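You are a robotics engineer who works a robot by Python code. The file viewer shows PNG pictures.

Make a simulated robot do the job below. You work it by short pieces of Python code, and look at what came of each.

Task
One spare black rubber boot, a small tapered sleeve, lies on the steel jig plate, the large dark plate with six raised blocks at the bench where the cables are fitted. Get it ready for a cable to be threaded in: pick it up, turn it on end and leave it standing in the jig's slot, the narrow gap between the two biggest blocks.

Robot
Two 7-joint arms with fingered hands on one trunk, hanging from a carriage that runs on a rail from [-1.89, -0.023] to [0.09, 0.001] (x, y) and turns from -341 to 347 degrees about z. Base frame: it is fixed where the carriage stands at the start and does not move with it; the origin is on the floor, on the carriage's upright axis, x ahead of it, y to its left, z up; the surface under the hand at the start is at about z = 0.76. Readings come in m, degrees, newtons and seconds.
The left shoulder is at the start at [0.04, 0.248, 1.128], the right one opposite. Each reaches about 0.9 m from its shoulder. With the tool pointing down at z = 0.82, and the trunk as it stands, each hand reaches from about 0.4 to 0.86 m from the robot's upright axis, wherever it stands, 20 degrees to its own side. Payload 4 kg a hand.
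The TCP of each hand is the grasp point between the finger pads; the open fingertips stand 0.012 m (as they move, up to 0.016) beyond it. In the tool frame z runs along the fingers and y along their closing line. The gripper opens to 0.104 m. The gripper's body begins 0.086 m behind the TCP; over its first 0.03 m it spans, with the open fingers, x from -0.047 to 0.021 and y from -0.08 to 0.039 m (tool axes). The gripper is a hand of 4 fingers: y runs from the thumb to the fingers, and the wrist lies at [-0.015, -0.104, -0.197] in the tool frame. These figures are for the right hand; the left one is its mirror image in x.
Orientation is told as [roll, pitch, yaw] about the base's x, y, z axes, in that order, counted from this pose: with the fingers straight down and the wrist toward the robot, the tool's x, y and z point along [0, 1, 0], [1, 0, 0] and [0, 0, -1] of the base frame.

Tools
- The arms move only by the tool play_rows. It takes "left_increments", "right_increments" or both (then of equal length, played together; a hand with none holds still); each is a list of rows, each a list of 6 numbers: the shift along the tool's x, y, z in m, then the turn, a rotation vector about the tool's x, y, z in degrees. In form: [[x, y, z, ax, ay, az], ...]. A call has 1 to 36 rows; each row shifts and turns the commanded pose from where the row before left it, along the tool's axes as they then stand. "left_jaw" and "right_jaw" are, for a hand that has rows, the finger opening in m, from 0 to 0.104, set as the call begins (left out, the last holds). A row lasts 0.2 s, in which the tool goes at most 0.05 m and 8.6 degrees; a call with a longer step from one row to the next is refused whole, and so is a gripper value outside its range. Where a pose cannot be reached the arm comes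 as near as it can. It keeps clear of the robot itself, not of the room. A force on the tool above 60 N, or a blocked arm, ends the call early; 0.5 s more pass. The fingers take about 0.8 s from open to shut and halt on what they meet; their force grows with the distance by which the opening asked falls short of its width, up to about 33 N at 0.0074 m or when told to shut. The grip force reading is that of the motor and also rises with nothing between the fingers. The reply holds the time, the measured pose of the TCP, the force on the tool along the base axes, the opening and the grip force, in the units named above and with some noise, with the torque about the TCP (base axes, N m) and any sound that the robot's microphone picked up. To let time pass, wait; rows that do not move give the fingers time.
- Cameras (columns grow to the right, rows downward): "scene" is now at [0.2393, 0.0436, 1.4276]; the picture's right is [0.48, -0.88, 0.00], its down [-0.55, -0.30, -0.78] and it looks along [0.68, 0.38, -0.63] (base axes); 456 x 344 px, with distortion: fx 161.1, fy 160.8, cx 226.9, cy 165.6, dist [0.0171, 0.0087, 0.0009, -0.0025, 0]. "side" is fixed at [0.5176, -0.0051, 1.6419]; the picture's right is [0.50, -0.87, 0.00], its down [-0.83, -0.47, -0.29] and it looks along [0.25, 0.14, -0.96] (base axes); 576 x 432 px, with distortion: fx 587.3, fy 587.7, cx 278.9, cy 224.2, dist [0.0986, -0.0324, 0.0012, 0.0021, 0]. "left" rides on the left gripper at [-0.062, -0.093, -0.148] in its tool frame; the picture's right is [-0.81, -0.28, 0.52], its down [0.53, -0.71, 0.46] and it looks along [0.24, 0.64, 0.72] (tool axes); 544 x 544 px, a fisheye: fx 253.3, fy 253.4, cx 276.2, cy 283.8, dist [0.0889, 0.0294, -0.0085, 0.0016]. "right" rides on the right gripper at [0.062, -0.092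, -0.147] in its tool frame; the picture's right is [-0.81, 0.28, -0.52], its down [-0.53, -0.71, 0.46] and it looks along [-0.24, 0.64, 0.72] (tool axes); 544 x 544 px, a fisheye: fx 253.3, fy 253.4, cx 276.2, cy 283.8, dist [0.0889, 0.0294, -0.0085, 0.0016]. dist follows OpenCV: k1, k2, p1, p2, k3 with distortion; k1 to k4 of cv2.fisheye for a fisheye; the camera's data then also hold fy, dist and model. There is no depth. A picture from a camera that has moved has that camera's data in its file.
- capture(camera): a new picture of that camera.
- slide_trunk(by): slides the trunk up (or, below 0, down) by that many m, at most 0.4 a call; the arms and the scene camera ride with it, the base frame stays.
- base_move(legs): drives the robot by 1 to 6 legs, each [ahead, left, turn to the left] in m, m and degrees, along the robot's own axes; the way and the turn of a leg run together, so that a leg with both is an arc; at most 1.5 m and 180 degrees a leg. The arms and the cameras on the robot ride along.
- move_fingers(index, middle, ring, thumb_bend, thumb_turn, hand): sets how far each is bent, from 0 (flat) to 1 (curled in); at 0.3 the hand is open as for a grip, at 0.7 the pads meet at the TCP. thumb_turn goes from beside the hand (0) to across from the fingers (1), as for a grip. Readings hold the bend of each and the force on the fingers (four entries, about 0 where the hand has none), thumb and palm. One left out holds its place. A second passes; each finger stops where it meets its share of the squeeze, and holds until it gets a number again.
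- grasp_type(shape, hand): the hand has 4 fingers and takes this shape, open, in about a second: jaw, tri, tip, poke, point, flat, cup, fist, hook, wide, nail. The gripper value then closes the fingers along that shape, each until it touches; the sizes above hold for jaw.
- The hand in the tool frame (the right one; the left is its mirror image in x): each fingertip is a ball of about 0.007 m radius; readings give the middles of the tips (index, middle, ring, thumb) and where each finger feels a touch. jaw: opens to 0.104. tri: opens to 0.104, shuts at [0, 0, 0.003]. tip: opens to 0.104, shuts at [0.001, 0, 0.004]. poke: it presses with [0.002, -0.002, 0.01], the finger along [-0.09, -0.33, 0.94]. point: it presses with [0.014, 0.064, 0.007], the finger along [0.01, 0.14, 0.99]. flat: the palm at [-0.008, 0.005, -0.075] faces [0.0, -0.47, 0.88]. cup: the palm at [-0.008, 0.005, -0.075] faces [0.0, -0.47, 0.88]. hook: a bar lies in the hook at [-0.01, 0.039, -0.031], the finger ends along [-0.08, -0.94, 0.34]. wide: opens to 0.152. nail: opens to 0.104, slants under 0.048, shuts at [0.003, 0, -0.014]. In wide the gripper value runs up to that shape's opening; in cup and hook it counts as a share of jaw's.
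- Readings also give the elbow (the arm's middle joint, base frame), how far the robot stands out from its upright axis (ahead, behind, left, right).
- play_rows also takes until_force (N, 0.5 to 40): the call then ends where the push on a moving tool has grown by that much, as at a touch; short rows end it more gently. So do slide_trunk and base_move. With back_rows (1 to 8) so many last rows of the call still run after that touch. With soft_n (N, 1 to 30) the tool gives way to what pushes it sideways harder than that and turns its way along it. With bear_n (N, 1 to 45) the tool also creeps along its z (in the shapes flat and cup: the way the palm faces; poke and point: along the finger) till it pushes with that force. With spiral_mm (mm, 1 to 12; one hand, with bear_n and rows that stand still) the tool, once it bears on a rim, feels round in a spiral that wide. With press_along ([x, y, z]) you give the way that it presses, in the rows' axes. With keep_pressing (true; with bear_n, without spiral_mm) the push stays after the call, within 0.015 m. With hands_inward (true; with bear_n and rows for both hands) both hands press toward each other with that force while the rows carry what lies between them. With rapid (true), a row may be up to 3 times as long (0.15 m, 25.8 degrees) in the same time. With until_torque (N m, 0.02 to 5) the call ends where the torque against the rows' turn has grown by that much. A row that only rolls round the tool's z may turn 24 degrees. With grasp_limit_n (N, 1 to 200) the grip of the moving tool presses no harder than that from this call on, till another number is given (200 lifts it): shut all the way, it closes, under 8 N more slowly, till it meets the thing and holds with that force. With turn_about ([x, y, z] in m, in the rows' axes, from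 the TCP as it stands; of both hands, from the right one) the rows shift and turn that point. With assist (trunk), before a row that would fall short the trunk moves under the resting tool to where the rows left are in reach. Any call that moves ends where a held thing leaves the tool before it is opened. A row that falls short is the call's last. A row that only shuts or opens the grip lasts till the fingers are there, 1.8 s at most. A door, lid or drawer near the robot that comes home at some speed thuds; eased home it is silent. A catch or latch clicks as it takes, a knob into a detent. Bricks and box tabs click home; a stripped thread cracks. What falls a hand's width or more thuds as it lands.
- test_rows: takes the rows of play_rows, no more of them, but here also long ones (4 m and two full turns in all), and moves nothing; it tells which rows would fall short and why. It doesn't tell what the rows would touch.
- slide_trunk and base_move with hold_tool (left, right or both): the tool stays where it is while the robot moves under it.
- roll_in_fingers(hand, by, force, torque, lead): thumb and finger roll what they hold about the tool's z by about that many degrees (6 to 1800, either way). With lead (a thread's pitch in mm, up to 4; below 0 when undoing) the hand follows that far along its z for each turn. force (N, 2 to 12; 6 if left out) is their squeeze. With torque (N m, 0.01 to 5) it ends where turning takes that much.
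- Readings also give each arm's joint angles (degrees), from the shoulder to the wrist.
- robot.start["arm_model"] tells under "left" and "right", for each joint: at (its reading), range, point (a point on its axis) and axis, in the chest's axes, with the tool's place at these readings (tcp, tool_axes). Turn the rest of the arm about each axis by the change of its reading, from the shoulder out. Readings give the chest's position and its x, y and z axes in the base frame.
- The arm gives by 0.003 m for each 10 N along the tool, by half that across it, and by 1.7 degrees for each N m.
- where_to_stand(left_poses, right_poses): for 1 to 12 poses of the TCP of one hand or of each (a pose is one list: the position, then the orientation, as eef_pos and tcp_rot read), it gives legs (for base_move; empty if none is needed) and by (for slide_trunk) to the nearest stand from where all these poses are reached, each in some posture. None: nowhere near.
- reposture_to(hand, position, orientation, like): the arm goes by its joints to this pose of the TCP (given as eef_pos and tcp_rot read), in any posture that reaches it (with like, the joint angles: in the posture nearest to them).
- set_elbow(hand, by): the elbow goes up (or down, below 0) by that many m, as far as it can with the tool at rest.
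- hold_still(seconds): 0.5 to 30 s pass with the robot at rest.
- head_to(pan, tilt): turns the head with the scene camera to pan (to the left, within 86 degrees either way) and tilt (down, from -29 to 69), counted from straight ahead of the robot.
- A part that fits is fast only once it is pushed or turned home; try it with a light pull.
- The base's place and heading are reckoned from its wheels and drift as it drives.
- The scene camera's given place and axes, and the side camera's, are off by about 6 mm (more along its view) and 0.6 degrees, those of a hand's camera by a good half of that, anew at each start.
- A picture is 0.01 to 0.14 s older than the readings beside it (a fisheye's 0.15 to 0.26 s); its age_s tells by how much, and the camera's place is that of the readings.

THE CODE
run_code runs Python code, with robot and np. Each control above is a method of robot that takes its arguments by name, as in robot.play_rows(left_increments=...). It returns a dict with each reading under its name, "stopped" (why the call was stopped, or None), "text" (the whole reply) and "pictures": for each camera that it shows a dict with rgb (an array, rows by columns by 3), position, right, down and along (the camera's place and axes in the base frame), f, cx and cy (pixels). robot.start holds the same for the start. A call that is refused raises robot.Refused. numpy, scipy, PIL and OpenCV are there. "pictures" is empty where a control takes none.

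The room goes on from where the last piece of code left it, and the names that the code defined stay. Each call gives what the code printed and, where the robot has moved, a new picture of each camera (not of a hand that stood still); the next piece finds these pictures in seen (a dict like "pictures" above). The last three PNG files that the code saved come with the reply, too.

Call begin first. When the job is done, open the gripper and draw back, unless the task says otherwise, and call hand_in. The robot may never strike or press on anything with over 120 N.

Request:
begin()

```text
The code runs in /workdir/runs/start0.
clock: 0.0
left_eef_pos: [0.547, 0.2453, 1.06]
left_tcp_rot: [0.0, 0.1, 0.0]
left_ft_force: [-0.1, -0.2, -0.5]
left_ft_torque: [0.02, 0.0, -0.02]
left_gripper_width: 0.1036
left_finger_force: 0.0
left_shape: jaw
left_bend: [0.3, 0.3, 0.3, 0.3, 0.97]
left_finger forces: [0.0, 0.0, 0.1, 0.1, 0.1, 0.0]
left_fingertips: [[-0.0058, 0.0573, 0.0027], [0.0106, 0.0586, 0.0039], [0.0285, 0.0594, -0.0004], [0.0005, -0.0591, 0.0028]]
left_joint angles: [59.2, 43.0, -29.8, 113.4, 50.1, -106.4, 39.0]
left_elbow: [0.268, 0.4621, 1.0247]
right_eef_pos: [0.616, -0.1599, 1.0682]
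right_tcp_rot: [0.0, 0.0, 0.0]
right_ft_force: [0.2, 0.2, -0.4]
right_ft_torque: [0.02, 0.03, 0.01]
right_gripper_width: 0.1038
right_finger_force: 0.0
right_shape: jaw
right_bend: [0.3, 0.3, 0.3, 0.3, 0.97]
right_finger forces: [0.0, 0.0, 0.0, 0.1, 0.0, 0.1]
right_fingertips: [[0.0059, 0.0584, 0.0029], [-0.0114, 0.0592, 0.0044], [-0.0281, 0.0586, -0.0006], [0.0003, -0.0587, 0.002]]
right_joint angles: [88.3, 39.1, -66.6, 96.4, -119.2, 90.1, -128.9]
right_elbow: [0.312, -0.4304, 1.1343]
trunk travel left (down, up): [-0.25, 0.513]
robot x, y, heading: [0.0037, 0.0009, 0.1]
stands out: [0.692, 0.094, 0.541, 0.511]
chest position: [0.0001, 0.0011, 1.1283]
chest axes: [[1.0, 0.0, 0.0], [0.0, 1.0, 0.0], [0.0, 0.0, 1.0]]
head pan, tilt: [28.9, 38.7]
at 0 s; pictures: scene, right, left, side
```

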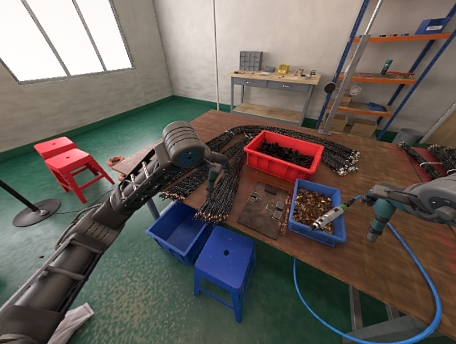

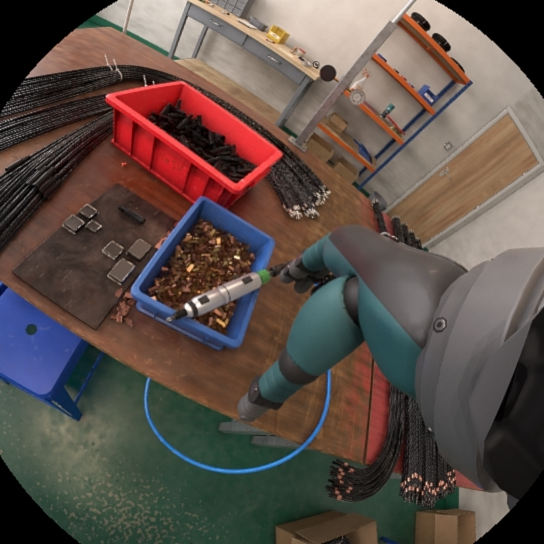

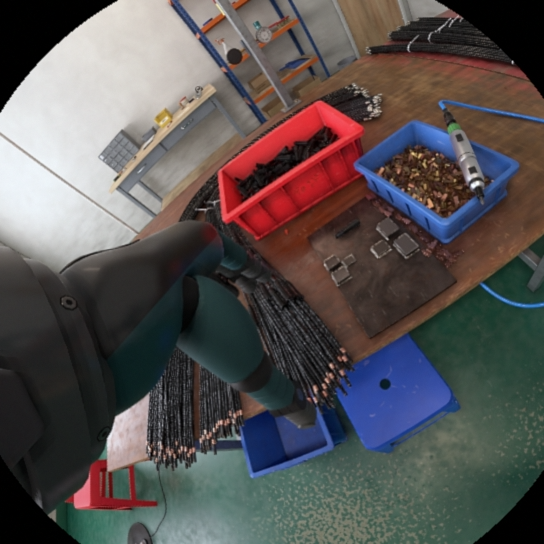

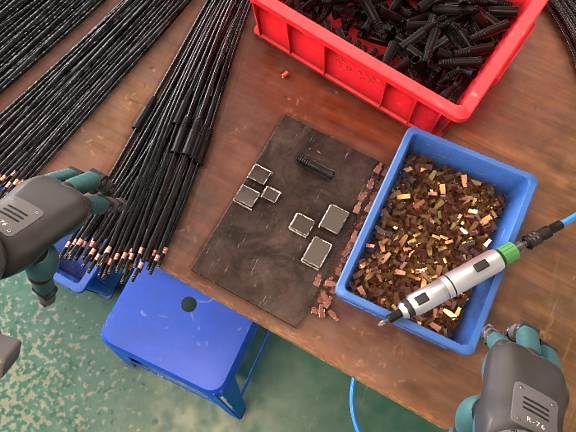

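```python
import numpy as np, cv2
from PIL import Image
S=robot.start
print(S.keys())
P=S['pictures']
for k,v in P.items():
    print(k,{a:(b if a!='rgb' else b.shape) for a,b in v.items()})
def crop(p,x0,y0,x1,y1,s,name):
    im=p['rgb'][y0:y1,x0:x1]
    im=cv2.resize(im,None,fx=s,fy=s,interpolation=cv2.INTER_CUBIC)
    Image.fromarray(im).save(name)
crop(P['side'],220,120,380,290,6,'a.png')
crop(P['right'],40,180,170,310,7,'b.png')
crop(P['left'],300,190,440,320,7,'c.png')
print(S['arm_model'])
```

```text
dict_keys(['stopped', 'text', 'clock', 'left_eef_pos', 'left_tcp_rot', 'left_ft_force', 'left_ft_torque', 'left_gripper_width', 'left_finger_force', 'left_shape', 'left_bend', 'left_finger forces', 'left_fingertips', 'left_joint angles', 'left_elbow', 'right_eef_pos', 'right_tcp_rot', 'right_ft_force', 'right_ft_torque', 'right_gripper_width', 'right_finger_force', 'right_shape', 'right_bend', 'right_finger forces', 'right_fingertips', 'right_joint angles', 'right_elbow', 'trunk travel left (down, up)', 'robot x, y, heading', 'stands out', 'chest position', 'chest axes', 'head pan, tilt', 'pictures', 'arm_model'])
scene {'position': array([0.2393, 0.0436, 1.4276]), 'right': array([ 0.4826, -0.8759,  0.    ]), 'down': array([-0.5476, -0.3017, -0.7804]), 'along': array([ 0.6835,  0.3766, -0.6253]), 'f': 161.1, 'cx': 226.9, 'cy': 165.6, 'fy': 160.8, 'dist': array([ 0.0171,  0.0087,  0.0009, -0.0025,  0.    ]), 'model': 'radial', 'age_s': 0.042, 'rgb': (344, 456, 3)}
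right {'position': array([ 0.5232, -0.0983,  1.2152]), 'right': array([ 0.275 , -0.8111,  0.5162]), 'down': array([-0.7137, -0.532 , -0.4557]), 'along': array([ 0.6441, -0.2431, -0.7252]), 'f': 253.3, 'cx': 276.2, 'cy': 283.8, 'fy': 253.4, 'dist': array([ 0.0889,  0.0294, -0.0085,  0.0016]), 'model': 'fisheye', 'age_s': 0.181, 'rgb': (544, 544, 3)}
left {'position': array([0.4537, 0.1835, 1.2073]), 'right': array([-0.2749, -0.8102, -0.5178]), 'down': array([-0.7135,  0.5329, -0.4549]), 'along': array([ 0.6445,  0.2445, -0.7245]), 'f': 253.3, 'cx': 276.2, 'cy': 283.8, 'fy': 253.4, 'dist': array([ 0.0889,  0.0294, -0.0085,  0.0016]), 'model': 'fisheye', 'age_s': 0.185, 'rgb': (544, 544, 3)}
side {'position': array([ 0.5176, -0.0051,  1.6419]), 'right': array([ 0.4952, -0.8688,  0.    ]), 'down': array([-0.831 , -0.4736, -0.2917]), 'along': array([ 0.2534,  0.1444, -0.9565]), 'f': 587.3, 'cx': 278.9, 'cy': 224.2, 'fy': 587.7, 'dist': array([ 0.0986, -0.0324,  0.0012,  0.0021,  0.    ]), 'model': 'radial', 'age_s': 0.028, 'rgb': (432, 576, 3)}
{'left': {'at': [59.24, 42.96, -29.84, 113.35, 50.06, -106.37, 39.05], 'range': [[-66.0, 170.0], [-23.0, 147.0], [-147.0, 147.0], [2.0, 144.0], [-164.0, 164.0], [-115.0, 115.0], [-172.0, 172.0]], 'point': [[0.04, 0.1765, 0.0], [0.04, 0.2483, 0.0], [0.1012, 0.3146, -0.0364], [0.2666, 0.4582, -0.1038], [0.3412, 0.405, -0.0317], [0.443, 0.2605, 0.1293], [0.4761, 0.2605, 0.0854]], 'axis': [[0.0, -1.0, 0.0], [0.5114, 0.0, 0.8593], [-0.6289, -0.6815, 0.3742], [0.2536, -0.6348, -0.7299], [-0.4255, 0.6044, -0.6735], [-0.5032, -0.7766, -0.379], [-0.6017, 0.0001, 0.7987]], 'slides': [False, False, False, False, False, False, False], 'tcp': [0.5474, 0.2455, -0.0679], 'tool_axes': [[0.0001, 1.0, 0.0], [1.0, -0.0001, -0.0001], [-0.0001, 0.0, -1.0]]},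 'right': {'at': [88.29, 39.11, -66.61, 96.4, -119.17, 90.1, -128.93], 'range': [[-66.0, 170.0], [-23.0, 147.0], [-147.0, 147.0], [2.0, 144.0], [-164.0, 164.0], [-115.0, 115.0], [-172.0, 172.0]], 'point': [[0.04, -0.1765, 0.0], [0.04, -0.2483, 0.0], [0.1155, -0.3097, -0.0022], [0.3098, -0.4311, 0.0042], [0.3918, -0.3604, 0.0475], [0.5115, -0.1744, 0.1382], [0.5446, -0.1744, 0.0943]], 'axis': [[0.0, -1.0, 0.0], [-0.0299, 0.0, -0.9996], [0.7755, -0.6309, -0.0232], [-0.2228, -0.308, 0.9249], [0.5006, 0.778, 0.3797], [-0.6218, 0.6282, -0.4676], [0.6014, 0.0006, -0.7989]], 'slides': [False, False, False, False, False, False, False], 'tcp': [0.6158, -0.1593, -0.0591], 'tool_axes': [[-0.0005, 1.0, 0.0004], [1.0, 0.0005, -0.0005], [-0.0005, 0.0004, -1.0]]}}
at 0 s; pictures: a.png, b.png, c.png
```

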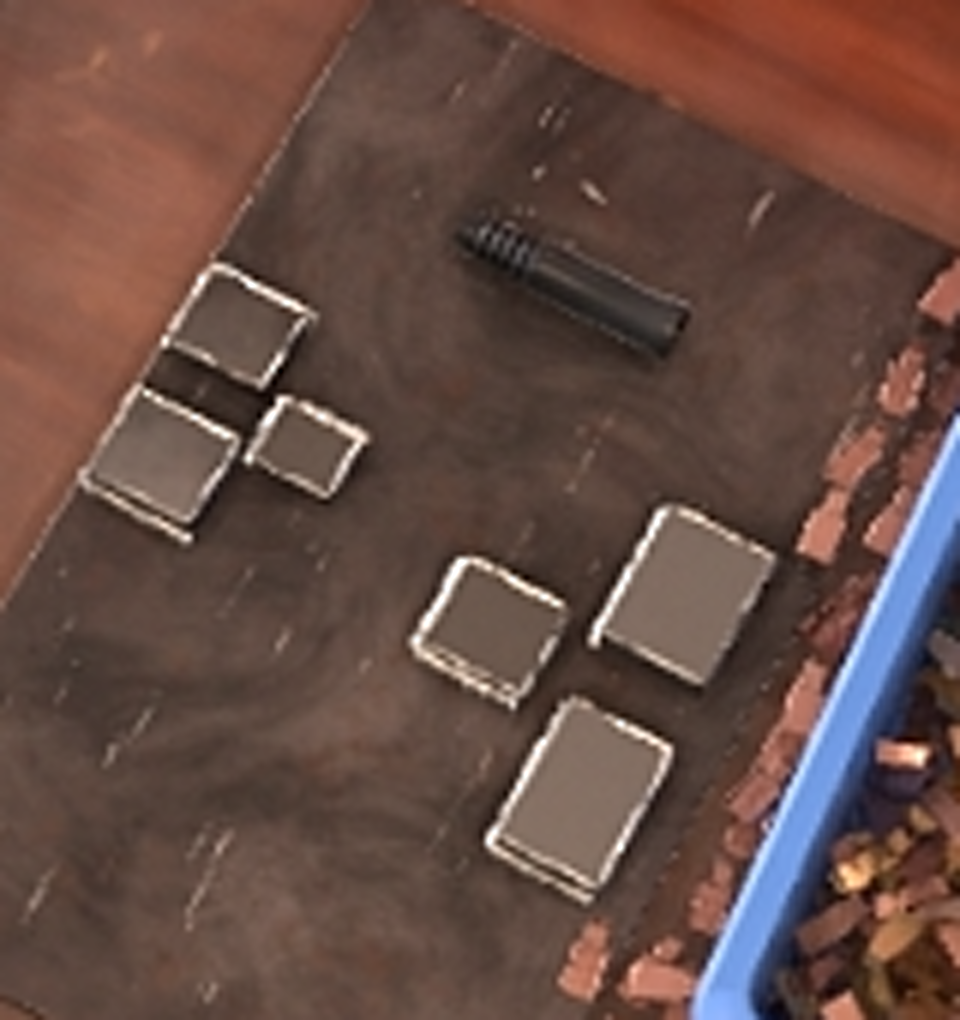

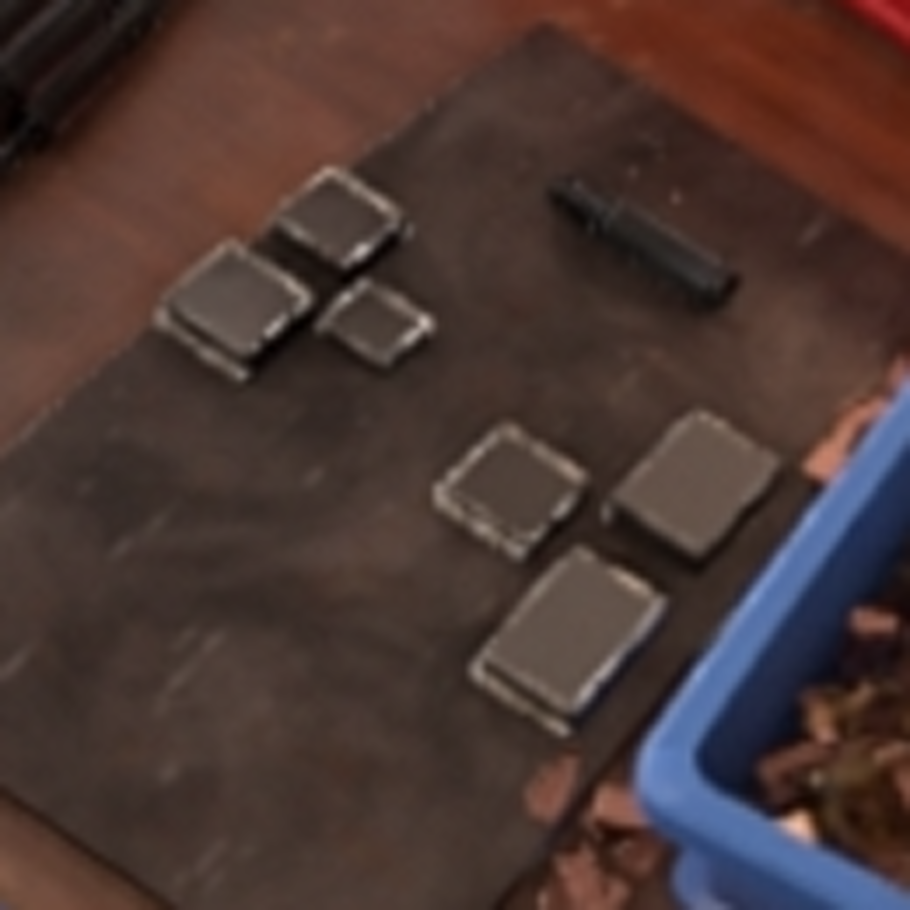

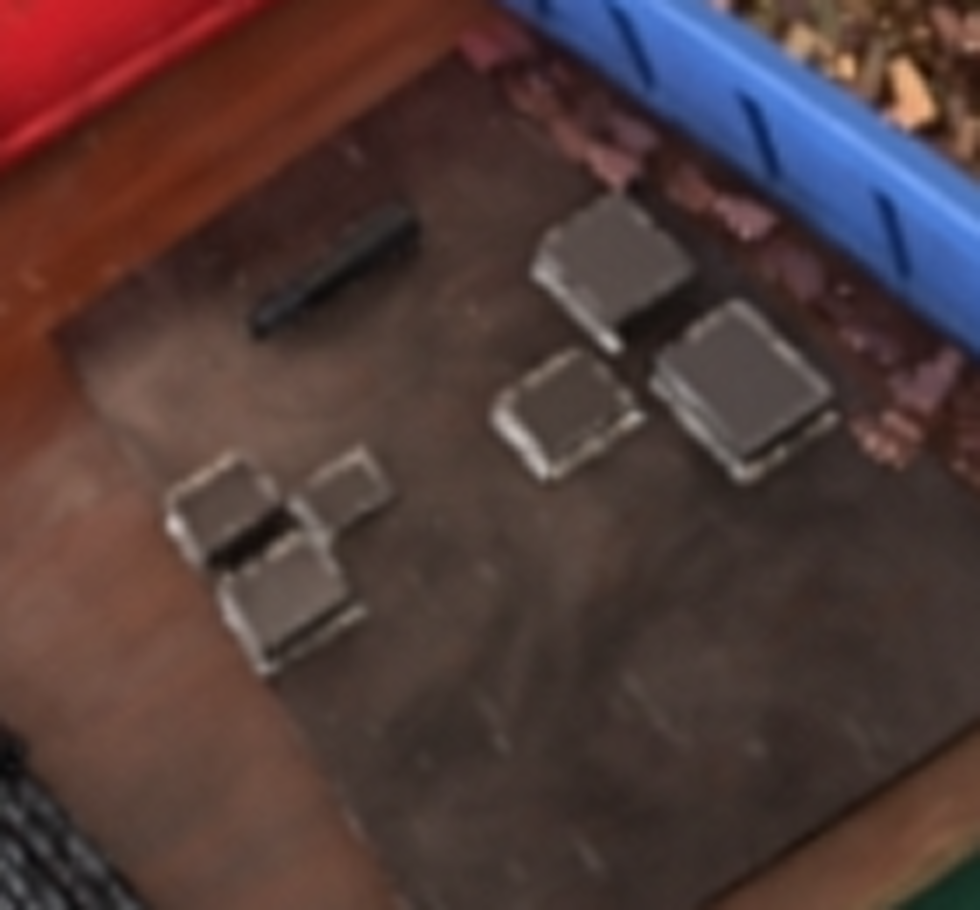

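```python
from scipy.spatial.transform import Rotation as Rot
def camR(p): return np.array([p['right'],p['down'],p['along']]).T
def K(p): return np.array([[p['f'],0,p['cx']],[0,p.get('fy',p['f']),p['cy']],[0,0,1.]])
def ray(p,uv):
    pt=np.array([[uv]],float)
    if p['model']=='fisheye':
        n=cv2.fisheye.undistortPoints(pt,K(p),np.array(p['dist'],float))[0,0]
    else:
        n=cv2.undistortPoints(pt,K(p),np.array(p['dist'],float))[0,0]
    d=camR(p)@np.array([n[0],n[1],1.]); return np.array(p['position']),d/np.linalg.norm(d)
def proj(p,X):
    X=np.atleast_2d(np.array(X,float)); c=(X-np.array(p['position']))@camR(p)
    if p['model']=='fisheye':
        uv,_=cv2.fisheye.projectPoints(c[:,None,:],np.zeros(3),np.zeros(3),K(p),np.array(p['dist'],float))
    else:
        uv,_=cv2.projectPoints(c[:,None,:],np.zeros(3),np.zeros(3),K(p),np.array(p['dist'],float))
    return uv[:,0,:]
def onz(p,uv,z):
    o,d=ray(p,uv); return o+d*(z-o[2])/d[2]
def tri(obs):
    A=np.zeros((3,3));b=np.zeros(3);rs=[]
    for p,uv in obs:
        o,d=ray(p,uv);M=np.eye(3)-np.outer(d,d);A+=M;b+=M@o;rs.append((o,M))
    X=np.linalg.solve(A,b)
    return X,[round(float(np.linalg.norm(M@(X-o))),4) for o,M in rs]
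np.set_printoptions(precision=4,suppress=True)
def un(x0,y0,s): return lambda u,v:(x0+(u+.5)/s-.5,y0+(v+.5)/s-.5)
a=un(220,120,6);b=un(40,180,7);c=un(300,190,7)
F={'boot_thin':[(460,236),(555,187),(252,327)],'boot_thick':[(680,335),(732,290),(415,222)],
'B1_farL':[(668,508),(699,412),(542,235)],'B1_farR':[(774,556),(778,463),(617,195)],'B1_nearR':[(701,683),(699,555),(692,268)],'B1_nearL':[(598,630),(612,497),(612,322)],
'B2_farL':[(573,700),(579,549),(657,365)],'B2_farR':[(671,747),(665,600),(738,300)],'B2_nearR':[(598,884),(570,708),(831,393)],'B2_nearL':[(495,830),(477,655),(752,455)],
'plate_farL':[None,(540,25),(52,335)]}
for k,v in F.items():
    obs=[(P[n],f(*uv)) for n,f,uv in zip(['side','right','left'],[a,b,c],v) if uv]
    print(k,*tri(obs), tri(obs[-2:])[0])
```

```text
boot_thin [0.8622 0.1533 0.7662] [0.0051, 0.0051, 0.0044] [0.8685 0.1525 0.7608]
boot_thick [0.8674 0.0885 0.7624] [0.0052, 0.0047, 0.0024] [0.874  0.0867 0.7566]
B1_farL [0.8172 0.065  0.7763] [0.0067, 0.0066, 0.0047] [0.8221 0.0619 0.7714]
B1_farR [0.82   0.037  0.7714] [0.0049, 0.0049, 0.0034] [0.8233 0.0344 0.7679]
B1_nearR [0.7804 0.0367 0.7709] [0.0055, 0.0053, 0.0035] [0.7834 0.0337 0.7674]
B1_nearL [0.78   0.0663 0.7712] [0.0056, 0.005, 0.0034] [0.7829 0.0636 0.768 ]
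B2_farL [0.7617 0.0637 0.7674] [0.0052, 0.0043, 0.0026] [0.7647 0.0612 0.7639]
B2_farR [0.7608 0.0347 0.7734] [0.006, 0.0051, 0.0029] [0.7634 0.0315 0.77  ]
B2_nearR [0.7192 0.0342 0.7727] [0.0055, 0.004, 0.0023] [0.7199 0.0313 0.7711]
B2_nearL [0.7184 0.0631 0.7705] [0.0062, 0.0039, 0.0029] [0.7182 0.0598 0.77  ]
plate_farL [0.9326 0.2126 0.7481] [0.004, 0.004] [0.9326 0.2126 0.7481]
at 0 s; pictures: none, as the robot has not moved
```

```python
R0=np.array([[0,1,0],[1,0,0],[0,0,-1.]]).T
def rpy2R(r): return Rot.from_euler('xyz',r,degrees=True).as_matrix()@R0
def R2rpy(R): return Rot.from_matrix(R@R0.T).as_euler('xyz',degrees=True)
last=dict(S)
def upd(r):
    global last
    last={**last,**r}; return r
def pose(h,r=None):
    r=r or last
    return np.array(r[h+'_eef_pos']),rpy2R(r[h+'_tcp_rot'])
def mkrows(p0,Ra,p1,Rb,ds=0.03,da=6):
    rv=Rot.from_matrix(Ra.T@Rb).as_rotvec()
    n=int(max(1,np.ceil(np.linalg.norm(p1-p0)/ds),np.ceil(np.degrees(np.linalg.norm(rv))/da)))
    rows=[];R=Ra.copy();dR=Rot.from_rotvec(rv/n).as_matrix()
    for i in range(n):
        rows.append(list(R.T@(p1-p0)/n)+list(np.degrees(rv/n))); R=R@dR
    return [[float(x) for x in r] for r in rows]
def brief(r,h):
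    print('t',r.get('clock'),'stopped',r.get('stopped'),h,'pos',r[h+'_eef_pos'],'rot',r[h+'_tcp_rot'],'F',r[h+'_ft_force'],'w',r[h+'_gripper_width'],'ff',r[h+'_finger_force'])
def go(h,p1,Rb=None,ds=0.03,da=6,jaw=None,show=True,**kw):
    p0,Ra=pose(h)
    if Rb is None: Rb=Ra
    Rb=np.array(Rb,float)
    if Rb.shape==(3,): Rb=rpy2R(Rb)
    rows=mkrows(p0,Ra,np.array(p1,float),Rb,ds,da)
    for i in range(0,len(rows),36):
        k={h+'_increments':rows[i:i+36],**kw}
        if jaw is not None: k[h+'_jaw']=jaw
        r=upd(robot.play_rows(**k))
        if r['stopped']: break
    if show: brief(r,h)
    return r
def test(h,p1,Rb,ds=0.04,da=8):
    p0,Ra=pose(h)
    Rb=np.array(Rb,float)
    if Rb.shape==(3,): Rb=rpy2R(Rb)
    rows=mkrows(p0,Ra,np.array(p1,float),Rb,ds,da)
    r=robot.test_rows(**{h+'_increments':rows}); return r['text']
G={'blue_nearL':[(337,289),(133,292),(444,240)],'blue_farL':[(411,128),(202,197),(355,164)],'blue_farR':[(537,178),(275,240),(418,121)],'blue_nearR':[(472,354),(238,347),(520,165)],
'red_nearR':[(462,120),(232,193),(364,130)],'red_nearL':[None,(107,97),(223,221)],'driver_tip':[(380,324),(167,320),(483,205)],'plate_nearL':[(192,270),(12,272),(371,339)],'plate_nearR':[(297,327),(97,329),(457,282)]}
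for k,v in G.items():
    obs=[(P[n],uv) for n,uv in zip(['side','right','left'],v) if uv]
    print(k,*tri(obs))
for name,kw in {'Lpick30':dict(left_poses=[[0.87,0.12,0.765,-30,0,0],[0.77,0.05,0.80,60,0,-90]]),
 'Rpick55':dict(right_poses=[[0.87,0.12,0.765,-55,0,0],[0.77,0.05,0.80,35,0,0]]),
 'Rpick55b':dict(right_poses=[[0.87,0.12,0.765,-55,0,0],[0.77,0.05,0.80,35,0,-45]]),
 'Rpick55c':dict(right_poses=[[0.87,0.12,0.765,-55,0,0],[0.77,0.05,0.80,35,0,-90]]),
 'Lpick45':dict(left_poses=[[0.87,0.12,0.765,-45,0,0],[0.77,0.05,0.80,45,0,-90]])}.items():
    print(name,robot.where_to_stand(**kw)['text'])
print(rpy2R([-30,0,0]))
```

```text
blue_nearL [ 0.6979 -0.0034  0.7903] [0.0043, 0.006, 0.0079]
blue_farL [0.9649 0.0143 0.8301] [0.0055, 0.0067, 0.0048]
blue_farR [ 0.9714 -0.1788  0.8384] [0.0081, 0.0052, 0.003]
blue_nearR [ 0.6979 -0.1981  0.8393] [0.0056, 0.0049, 0.001]
red_nearR [ 0.9773 -0.0418  0.8841] [0.0037, 0.0098, 0.008]
red_nearL [1.0577 0.3768 0.861 ] [0.0063, 0.0063]
driver_tip [ 0.6746 -0.0776  0.8396] [0.0056, 0.0043, 0.0015]
plate_nearL [0.6228 0.2077 0.746 ] [0.003, 0.0012, 0.003]
plate_nearR [0.626  0.0197 0.7516] [0.0064, 0.0037, 0.0034]
Lpick30 legs: [[0.0871, 0.001, 0.0], [0.0, 0.0, -30.0]]
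by: -0.1
Rpick55 legs: [[0.0871, 0.001, 0.0], [0.0, 0.0, 90.0]]
by: 0.0
Rpick55b legs: [[0.0871, 0.001, 0.0], [0.0, 0.0, 90.0]]
by: 0.0
Rpick55c legs: [[0.0871, 0.001, 0.0], [0.0, 0.0, 90.0]]
by: 0.0
Lpick45 legs: [[0.0871, 0.001, 0.0], [0.0, 0.0, -30.0]]
by: -0.1
[[ 0.     1.     0.   ]
 [ 0.866  0.    -0.5  ]
 [-0.5    0.    -0.866]]
at 0 s; pictures: scene, side
```

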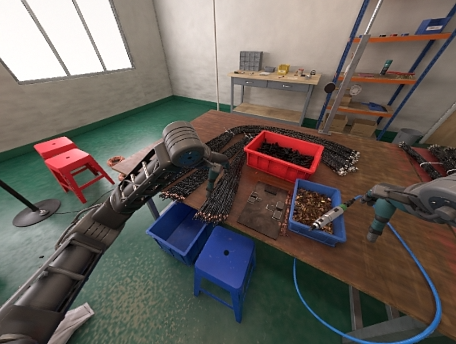

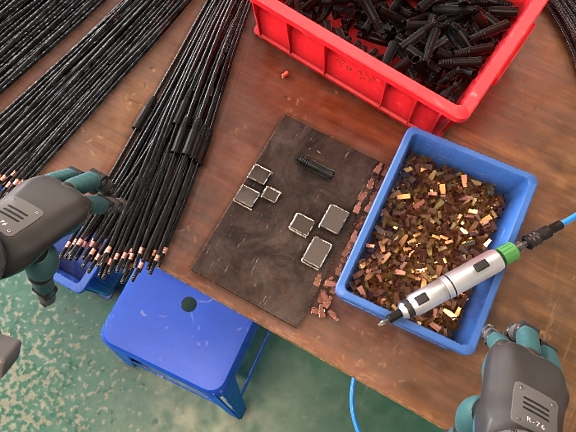

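```python
for yaw in (-90,-120,-150,180):
  for a_ in (35,45):
    print(yaw,a_,robot.where_to_stand(left_poses=[[0.87,0.12,0.765,-a_,0,0],[0.87,0.12,0.88,-a_,0,0],[0.77,0.05,0.80,90-a_,0,yaw],[0.77,0.05,0.88,90-a_,0,yaw]])['text'].replace('\n',' '))
print(robot.where_to_stand(left_poses=[[0.87,0.12,0.765,45,0,180],[0.77,0.05,0.80,-45,0,0]])['text'].replace('\n',' '))
r=upd(robot.grasp_type(shape='tip',hand='left'));print(r['text'])
r=upd(robot.play_rows(left_increments=[[0]*6]*3,left_jaw=0.03));print(r['text'])
```

```text
-90 35 legs: [[0.0871, 0.001, 0.0], [0.0, 0.0, -30.0]] by: -0.1
-90 45 legs: [[0.0871, 0.001, 0.0], [0.0, 0.0, -30.0]] by: -0.1
-120 35 legs: [[0.0871, 0.001, 0.0], [0.0, 0.0, -30.0]] by: -0.1
-120 45 legs: [[0.0871, 0.001, 0.0], [0.0, 0.0, -30.0]] by: -0.1
-150 35 legs: [[0.0871, 0.001, 0.0], [0.0, 0.0, -30.0]] by: -0.1
-150 45 legs: [[0.0871, 0.001, 0.0], [0.0, 0.0, -30.0]] by: -0.1
180 35 legs: [[0.0871, 0.001, 0.0], [0.0, 0.0, -60.0]] by: -0.1
180 45 legs: [[0.0871, 0.001, 0.0], [0.0, 0.0, -60.0]] by: -0.1
legs: None by: None
clock: 0.9
left_eef_pos: [0.5469, 0.2454, 1.06]
left_tcp_rot: [0.0, 0.1, 0.0]
left_ft_force: [0.4, 0.3, -0.2]
left_ft_torque: [0.0, -0.01, 0.0]
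left_gripper_width: 0.103
left_finger_force: 0.0
left_shape: tip
left_bend: [0.31, 0.9, 0.93, 0.3, 0.97]
left_finger forces: [0.0, 0.1, 0.0, 0.0, 0.0, 0.0]
left_fingertips: [[-0.0005, 0.058, 0.003], [0.0094, -0.0035, -0.0425], [0.0245, -0.0067, -0.0509], [0.0005, -0.0591, 0.0028]]
left_joint angles: [59.2, 43.0, -29.8, 113.4, 50.0, -106.4, 39.1]
left_elbow: [0.268, 0.4621, 1.0247]
right_eef_pos: [0.6159, -0.1599, 1.0682]
right_tcp_rot: [0.0, 0.0, 0.0]
right_ft_force: [-0.3, -0.5, 0.3]
right_ft_torque: [-0.02, -0.03, 0.02]
right_gripper_width: 0.1038
right_finger_force: 0.0
right_shape: jaw
right_bend: [0.3, 0.3, 0.3, 0.3, 0.97]
right_finger forces: [0.0, 0.0, 0.1, 0.0, 0.0, 0.0]
right_fingertips: [[0.0059, 0.0584, 0.0029], [-0.0114, 0.0592, 0.0044], [-0.0281, 0.0586, -0.0006], [0.0003, -0.0587, 0.002]]
right_joint angles: [88.3, 39.1, -66.6, 96.4, -119.2, 90.1, -128.9]
right_elbow: [0.312, -0.4304, 1.1343]
trunk travel left (down, up): [-0.25, 0.513]
robot x, y, heading: [0.0037, 0.0009, 0.1]
stands out: [0.692, 0.094, 0.541, 0.511]
chest position: [0.0001, 0.0011, 1.1283]
chest axes: [[1.0, 0.0, 0.0], [0.0, 1.0, 0.0], [0.0, 0.0, 1.0]]
head pan, tilt: [28.9, 38.7]
clock: 2.9
left_eef_pos: [0.547, 0.2453, 1.06]
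left_tcp_rot: [0.0, 0.1, 0.0]
left_ft_force: [-0.3, 0.8, 0.3]
left_mean force: [0.06, -0.02, -0.04]
left_ft_torque: [0.01, 0.03, -0.01]
left_gripper_width: 0.0277
left_finger_force: 0.0
left_shape: tip
left_bend: [0.58, 0.93, 0.95, 0.59, 1.0]
left_finger forces: [0.1, 0.0, 0.0, 0.0, 0.0, 0.0]
left_fingertips: [[0.0, 0.0211, 0.004], [0.009, -0.0043, -0.0465], [0.0244, -0.0073, -0.0545], [-0.0003, -0.0223, 0.0027]]
left_joint angles: [59.2, 43.0, -29.8, 113.4, 50.1, -106.4, 39.0]
left_elbow: [0.268, 0.4621, 1.0247]
right_eef_pos: [0.6159, -0.1599, 1.0682]
right_tcp_rot: [0.0, 0.0, 0.0]
right_ft_force: [-0.6, 0.1, -0.7]
right_mean force: [-0.07, 0.1, 0.0]
right_ft_torque: [0.05, 0.03, 0.03]
right_gripper_width: 0.1038
right_finger_force: 0.1
right_shape: jaw
right_bend: [0.3, 0.3, 0.3, 0.3, 0.97]
right_finger forces: [0.0, 0.0, 0.0, 0.0, 0.0, 0.0]
right_fingertips: [[0.0059, 0.0584, 0.0029], [-0.0114, 0.0592, 0.0044], [-0.0281, 0.0586, -0.0006], [0.0003, -0.0587, 0.002]]
right_joint angles: [88.3, 39.1, -66.6, 96.4, -119.2, 90.1, -128.9]
right_elbow: [0.312, -0.4304, 1.1343]
left joints allow a turn about the tool's z of: [190.0, -150.0]
trunk travel left (down, up): [-0.25, 0.513]
robot x, y, heading: [0.0037, 0.0009, 0.1]
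stands out: [0.692, 0.094, 0.541, 0.511]
chest position: [0.0001, 0.0011, 1.1283]
chest axes: [[1.0, 0.0, 0.0], [0.0, 1.0, 0.0], [0.0, 0.0, 1.0]]
head pan, tilt: [28.9, 38.7]
at 3 s; pictures: scene, left, side
```

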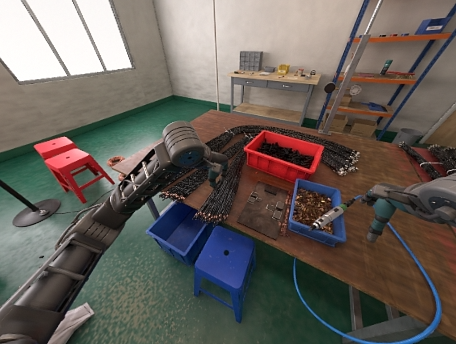

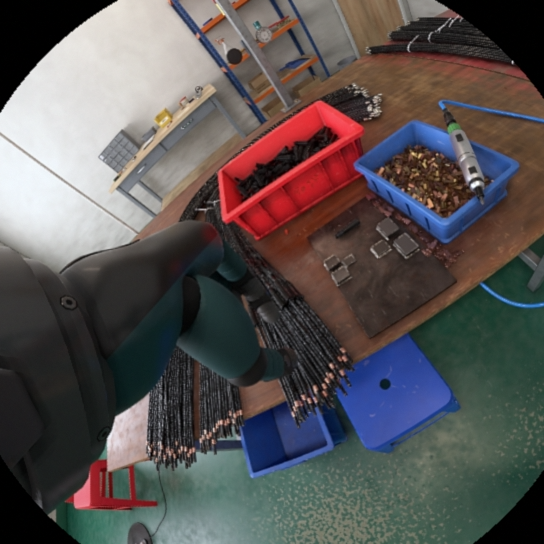

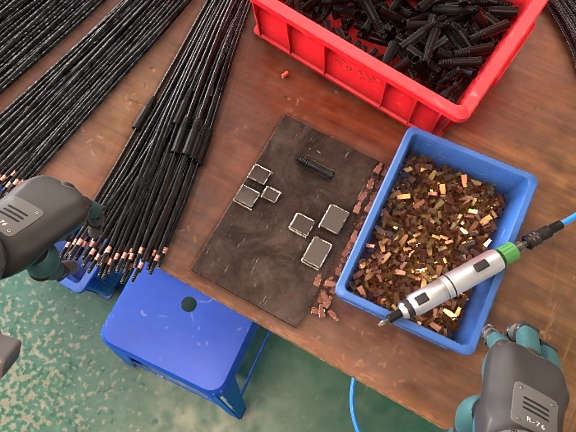

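```python
r=upd(robot.base_move(legs=[[0.083,0.001,0.0],[0,0,-40.0]]));print(r['text'])
r=upd(robot.head_to(pan=45,tilt=50))
```

```text
clock: 5.9
left_eef_pos: [0.6616, -0.1552, 1.0603]
left_tcp_rot: [0.0, 0.0, -39.3]
left_ft_force: [0.3, -0.3, -0.3]
left_ft_torque: [0.01, 0.03, 0.03]
left_gripper_width: 0.0286
left_finger_force: 0.1
left_shape: tip
left_bend: [0.58, 0.93, 0.95, 0.59, 1.0]
left_finger forces: [0.1, 0.0, 0.1, 0.0, 0.1, 0.0]
left_fingertips: [[0.0, 0.0211, 0.004], [0.009, -0.0043, -0.0465], [0.0244, -0.0073, -0.0545], [-0.0003, -0.0223, 0.0027]]
left_joint angles: [59.3, 43.0, -29.9, 113.3, 50.0, -106.4, 39.0]
left_elbow: [0.577, 0.1867, 1.0238]
right_eef_pos: [0.4577, -0.5115, 1.0694]
right_tcp_rot: [0.0, 0.1, -39.2]
right_ft_force: [-0.2, 0.1, 0.9]
right_ft_torque: [-0.02, -0.01, -0.05]
right_gripper_width: 0.1037
right_finger_force: 0.0
right_shape: jaw
right_bend: [0.3, 0.3, 0.3, 0.3, 0.97]
right_finger forces: [0.1, 0.0, 0.0, 0.0, 0.1, 0.1]
right_fingertips: [[0.0059, 0.0584, 0.0029], [-0.0114, 0.0592, 0.0044], [-0.0281, 0.0586, -0.0006], [0.0003, -0.0587, 0.002]]
right_joint angles: [88.3, 39.1, -66.6, 96.4, -119.2, 90.1, -128.9]
right_elbow: [0.0474, -0.5276, 1.1316]
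trunk travel left (down, up): [-0.25, 0.513]
robot x, y, heading: [0.0852, 0.0018, -38.9]
stands out: [0.692, 0.094, 0.541, 0.51]
chest position: [0.0802, 0.001, 1.1286]
chest axes: [[0.7746, -0.6324, 0.0], [0.6324, 0.7746, 0.0002], [-0.0001, -0.0001, 1.0]]
head pan, tilt: [28.9, 38.7]
at 7 s; pictures: scene, right, left, side
```

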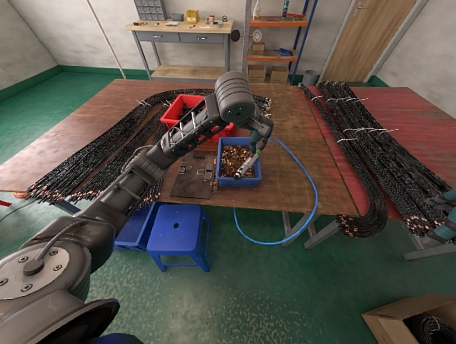

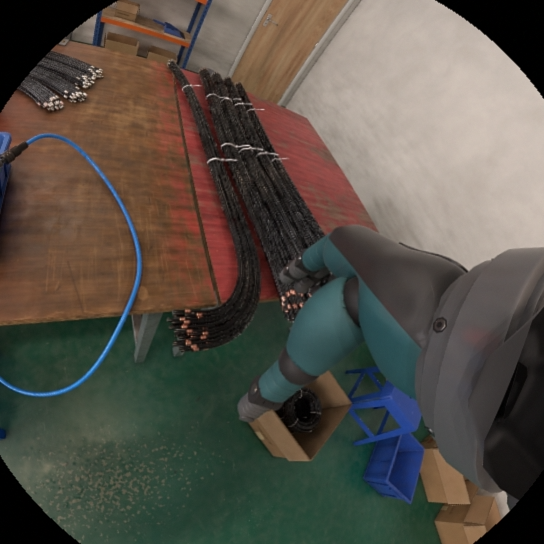

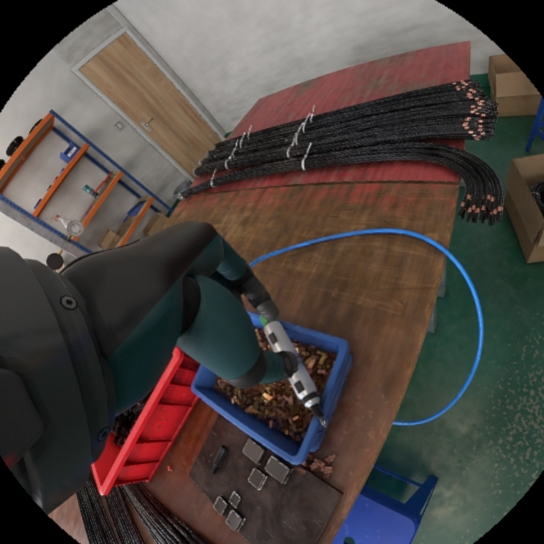

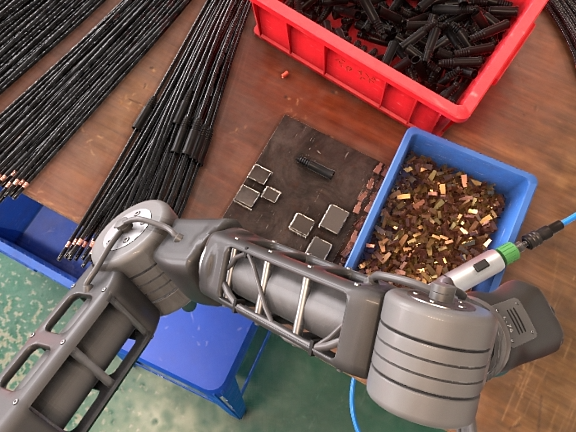

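```python
def multi(h,ps,ds=0.2,da=30):
    p0,Ra=pose(h);rows=[]
    for p1,Rb in ps:
        p1=np.array(p1,float);Rb=np.array(Rb,float)
        if Rb.shape==(3,):Rb=rpy2R(Rb)
        rr=mkrows(p0,Ra,p1,Rb,ds,da);rows+=rr;p0,Ra=p1,Rb
        print(len(rows),end=' ')
    return robot.test_rows(**{h+'_increments':rows})['text']
print(multi('left',[([0.80,0.14,0.98],[-20,0,0]),([0.87,0.13,0.86],[-40,0,0]),([0.87,0.13,0.765],[-40,0,0]),([0.87,0.13,0.90],[-40,0,0]),([0.78,0.10,0.92],[0,0,-60]),([0.77,0.05,0.90],[50,0,-130]),([0.77,0.05,0.80],[50,0,-130])],0.1,20))
```

```text
4 6 7 9 13 18 19 every row is in reach
left fingertips at the last pose, as now bent (base frame): [[0.758, 0.032, 0.797], [0.748, 0.073, 0.837], [0.753, 0.073, 0.854], [0.785, 0.067, 0.798]]
at 7 s; pictures: scene, side
```

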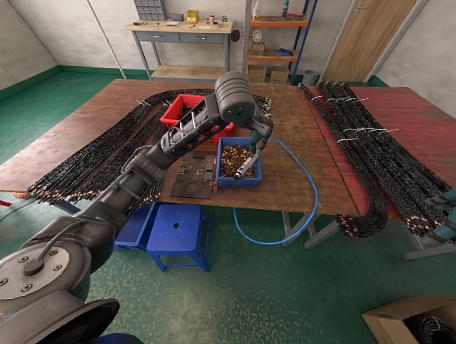

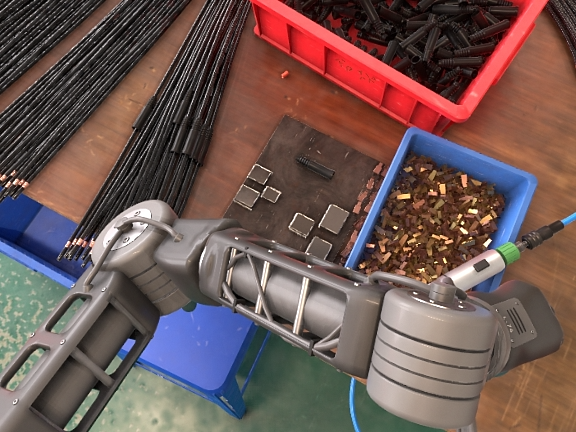

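```python
V={}
def snap(name,cam='left'):
    r=robot.capture(camera=cam); p=r['pictures'][cam]; V[name]=dict(p)
    for h in('left','right'):
        V[name][h+'_pose']=pose(h)
    return V[name]
r=go('left',[0.78,0.16,0.99],[-15,0,0]);print(r['left_elbow'],r['left_joint angles'])
r=go('left',[0.83,0.17,0.85],[-15,0,0]);print(r['left_elbow'],r['left_joint angles'])
upd(robot.hold_still(seconds=0.5))
p=snap('v1');print({k:v for k,v in p.items() if k!='rgb'})
def view(p,X,half=60,s=8,name='a.png',gamma=1.0,marks=None):
    u,v=proj(p,X)[0]; H,W=p['rgb'].shape[:2]
    x0=int(np.clip(round(u)-half,0,W-2*half));y0=int(np.clip(round(v)-half,0,H-2*half))
    im=p['rgb'][y0:y0+2*half,x0:x0+2*half].astype(np.float32)/255
    im=cv2.resize(im,None,fx=s,fy=s,interpolation=cv2.INTER_CUBIC).clip(0,1)**gamma
    im=np.ascontiguousarray((im*255).astype(np.uint8))
    if marks is not None:
        for uu,vv in proj(p,marks):
            cv2.circle(im,(int(round((uu-x0+.5)*s-.5)),int(round((vv-y0+.5)*s-.5))),2,(0,255,0),-1)
    Image.fromarray(im).save(name); print(name,'crop',x0,y0,s); return un(x0,y0,s)
view(p,[0.80,0.09,0.76],80,6,'a.png',0.7)
```

```text
t 9.8 stopped None left pos [0.7797, 0.1595, 0.987] rot [-15.3, 0.3, 0.2] F [0.4, 0.0, 0.5] w 0.0286 ff 0.0
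[0.4451, 0.3843, 0.9603] [-8.9, 55.6, 42.1, 115.8, 52.6, -91.7, 41.0]
t 11.3 stopped None left pos [0.829, 0.1691, 0.8516] rot [-14.6, -0.2, 0.0] F [1.3, 0.1, 0.3] w 0.0286 ff 0.1
[0.4209, 0.3725, 0.9289] [-11.4, 49.1, 32.1, 103.4, 44.8, -72.7, 33.9]
{'position': array([0.735 , 0.1466, 1.0104]), 'right': array([-0.2702, -0.9156, -0.2979]), 'down': array([-0.7128,  0.3983, -0.5773]), 'along': array([ 0.6472,  0.0563, -0.7602]), 'f': 253.3, 'cx': 276.2, 'cy': 283.8, 'fy': 253.4, 'dist': array([ 0.0889,  0.0294, -0.0085,  0.0016]), 'model': 'fisheye', 'age_s': 0.16, 'left_pose': (array([0.829 , 0.169 , 0.8511]), array([[-0.0008,  1.    ,  0.0038],
       [ 0.9677,  0.0017, -0.2521],
       [-0.2521,  0.0035, -0.9677]])), 'right_pose': (array([ 0.4574, -0.5117,  1.0695]), array([[ 0.632 ,  0.7749, -0.0025],
       [ 0.7749, -0.632 , -0.0002],
       [-0.0017, -0.0017, -1.    ]]))}
a.png crop 308 282 6
at 12 s; pictures: scene, left, side, a.png
```

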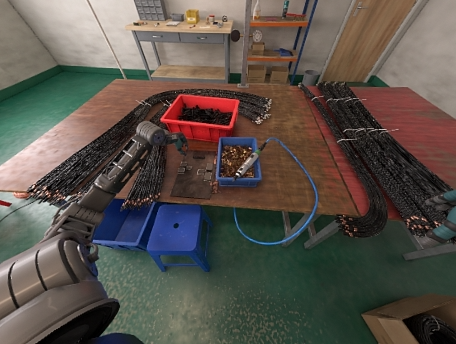

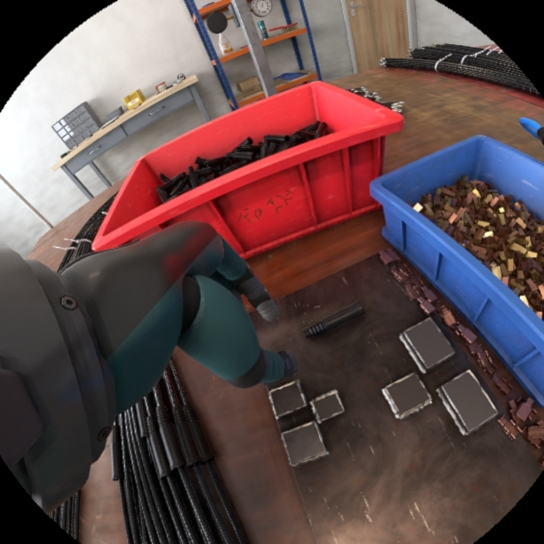

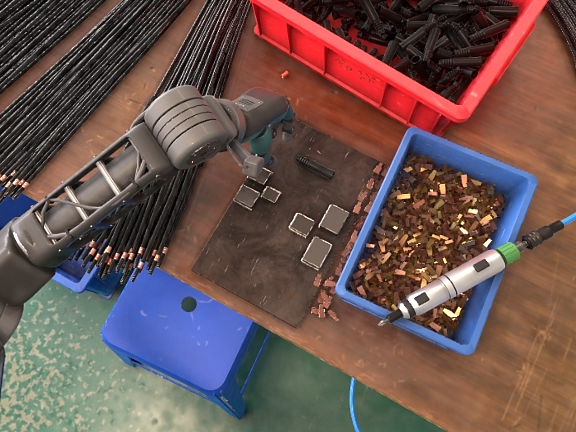

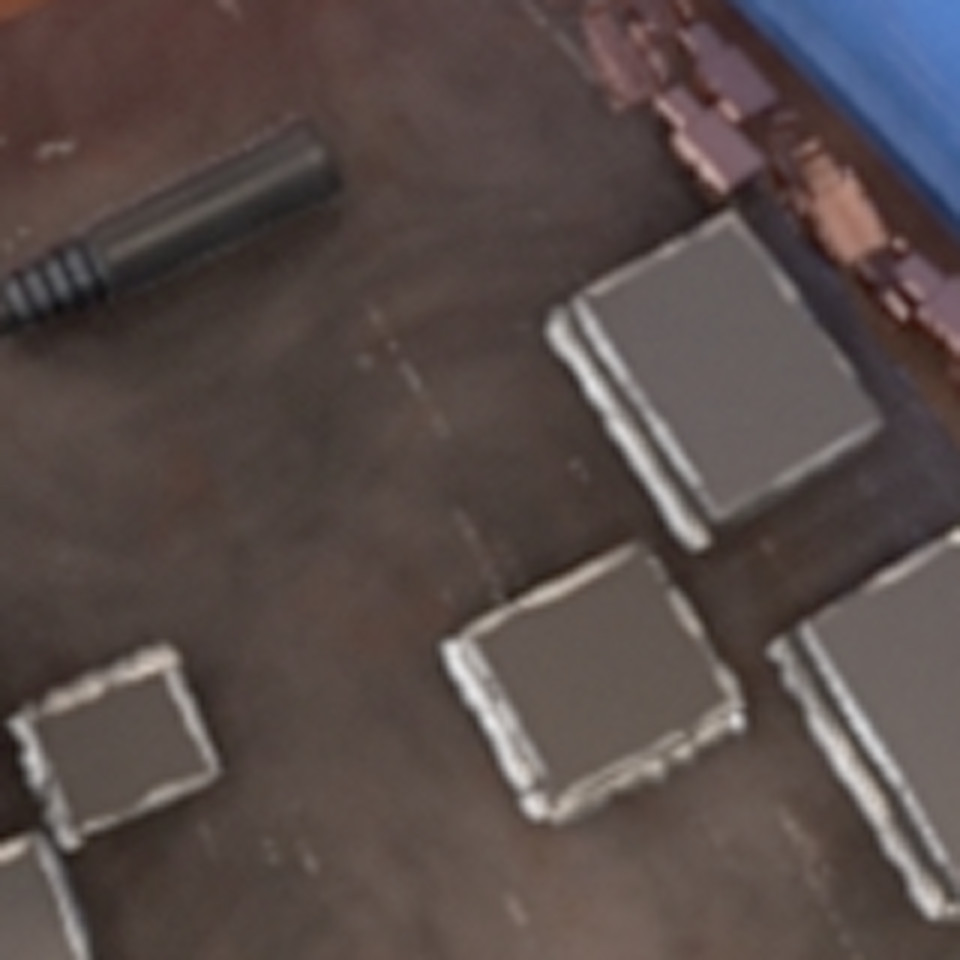

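```python
def gs(name,p,R,h='left',**kw):
    r=go(h,p,R,**kw);print('   elbow',r[h+'_elbow'],r[h+'_joint angles'])
    upd(robot.hold_still(seconds=0.6))
    return snap(name,h)
p=gs('v2',[0.868,0.14,0.82],[-40,0,0])
Image.fromarray(p['rgb']).save('a.png')
p=gs('v3',[0.80,0.12,0.88],[0,0,-50])
Image.fromarray(p['rgb']).save('b.png')
```

```text
t 13.3 stopped None left pos [0.8668, 0.1402, 0.8221] rot [-40.1, -0.1, 0.0] F [-0.6, 0.6, -0.8] w 0.0286 ff 0.0
   elbow [0.4221, 0.3315, 0.8909] [-3.0, 40.2, 33.1, 87.4, 62.5, -60.0, 21.9]
t 16.7 stopped None left pos [0.8017, 0.1211, 0.8809] rot [0.1, -0.2, -50.4] F [0.8, 0.4, 0.1] w 0.0286 ff 0.1
   elbow [0.4553, 0.3811, 0.9689] [-6.2, 58.5, 25.3, 100.2, 69.6, -74.7, -14.7]
at 17 s; pictures: scene, left, side, a.png, b.png
```

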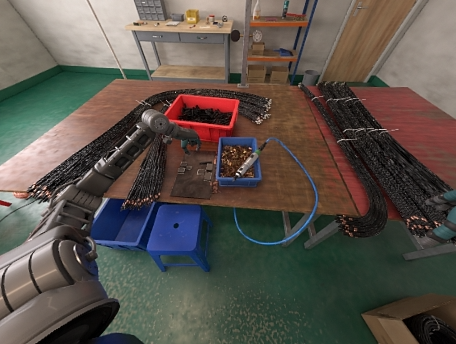

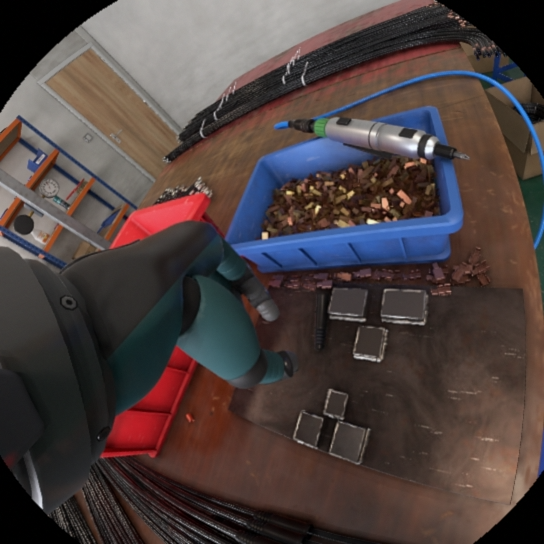

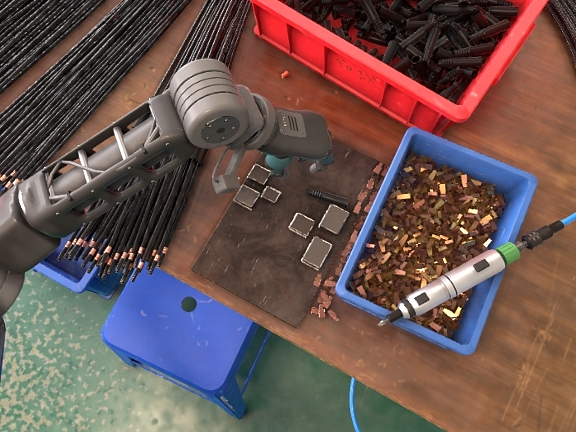

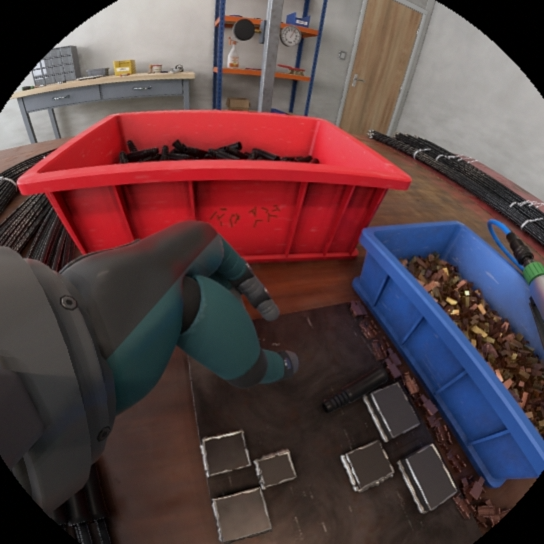

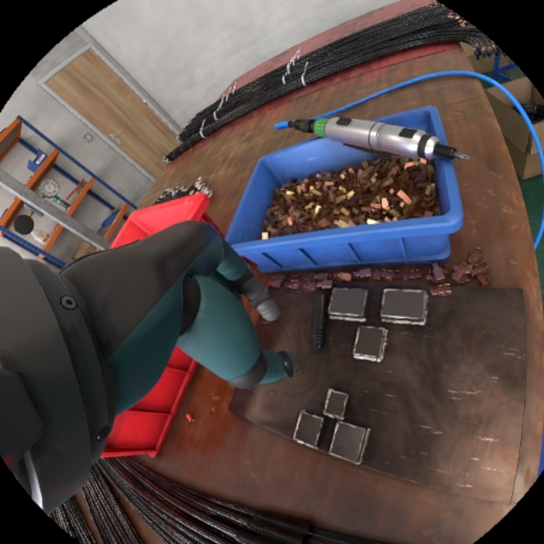

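```python
s1=snap('s1','side'); upd(robot.hold_still(seconds=3)); s2=snap('s2','side')
d=lambda A,B:(np.abs(A['rgb'].astype(int)-B['rgb'].astype(int)).sum(2).clip(0,255)).astype(np.uint8)
Image.fromarray(np.hstack([d(s1,s2),d(P['side'],s2)])).save('a.png')
p=snap('v3b')
view(p,[0.795,0.07,0.76],70,7,'b.png',0.7)
view(V['v2'],[0.795,0.07,0.76],80,6,'c.png',0.7)
```

```text
b.png crop 279 252 7
c.png crop 288 342 6
at 20 s; pictures: scene, side, a.png, b.png, c.png
```

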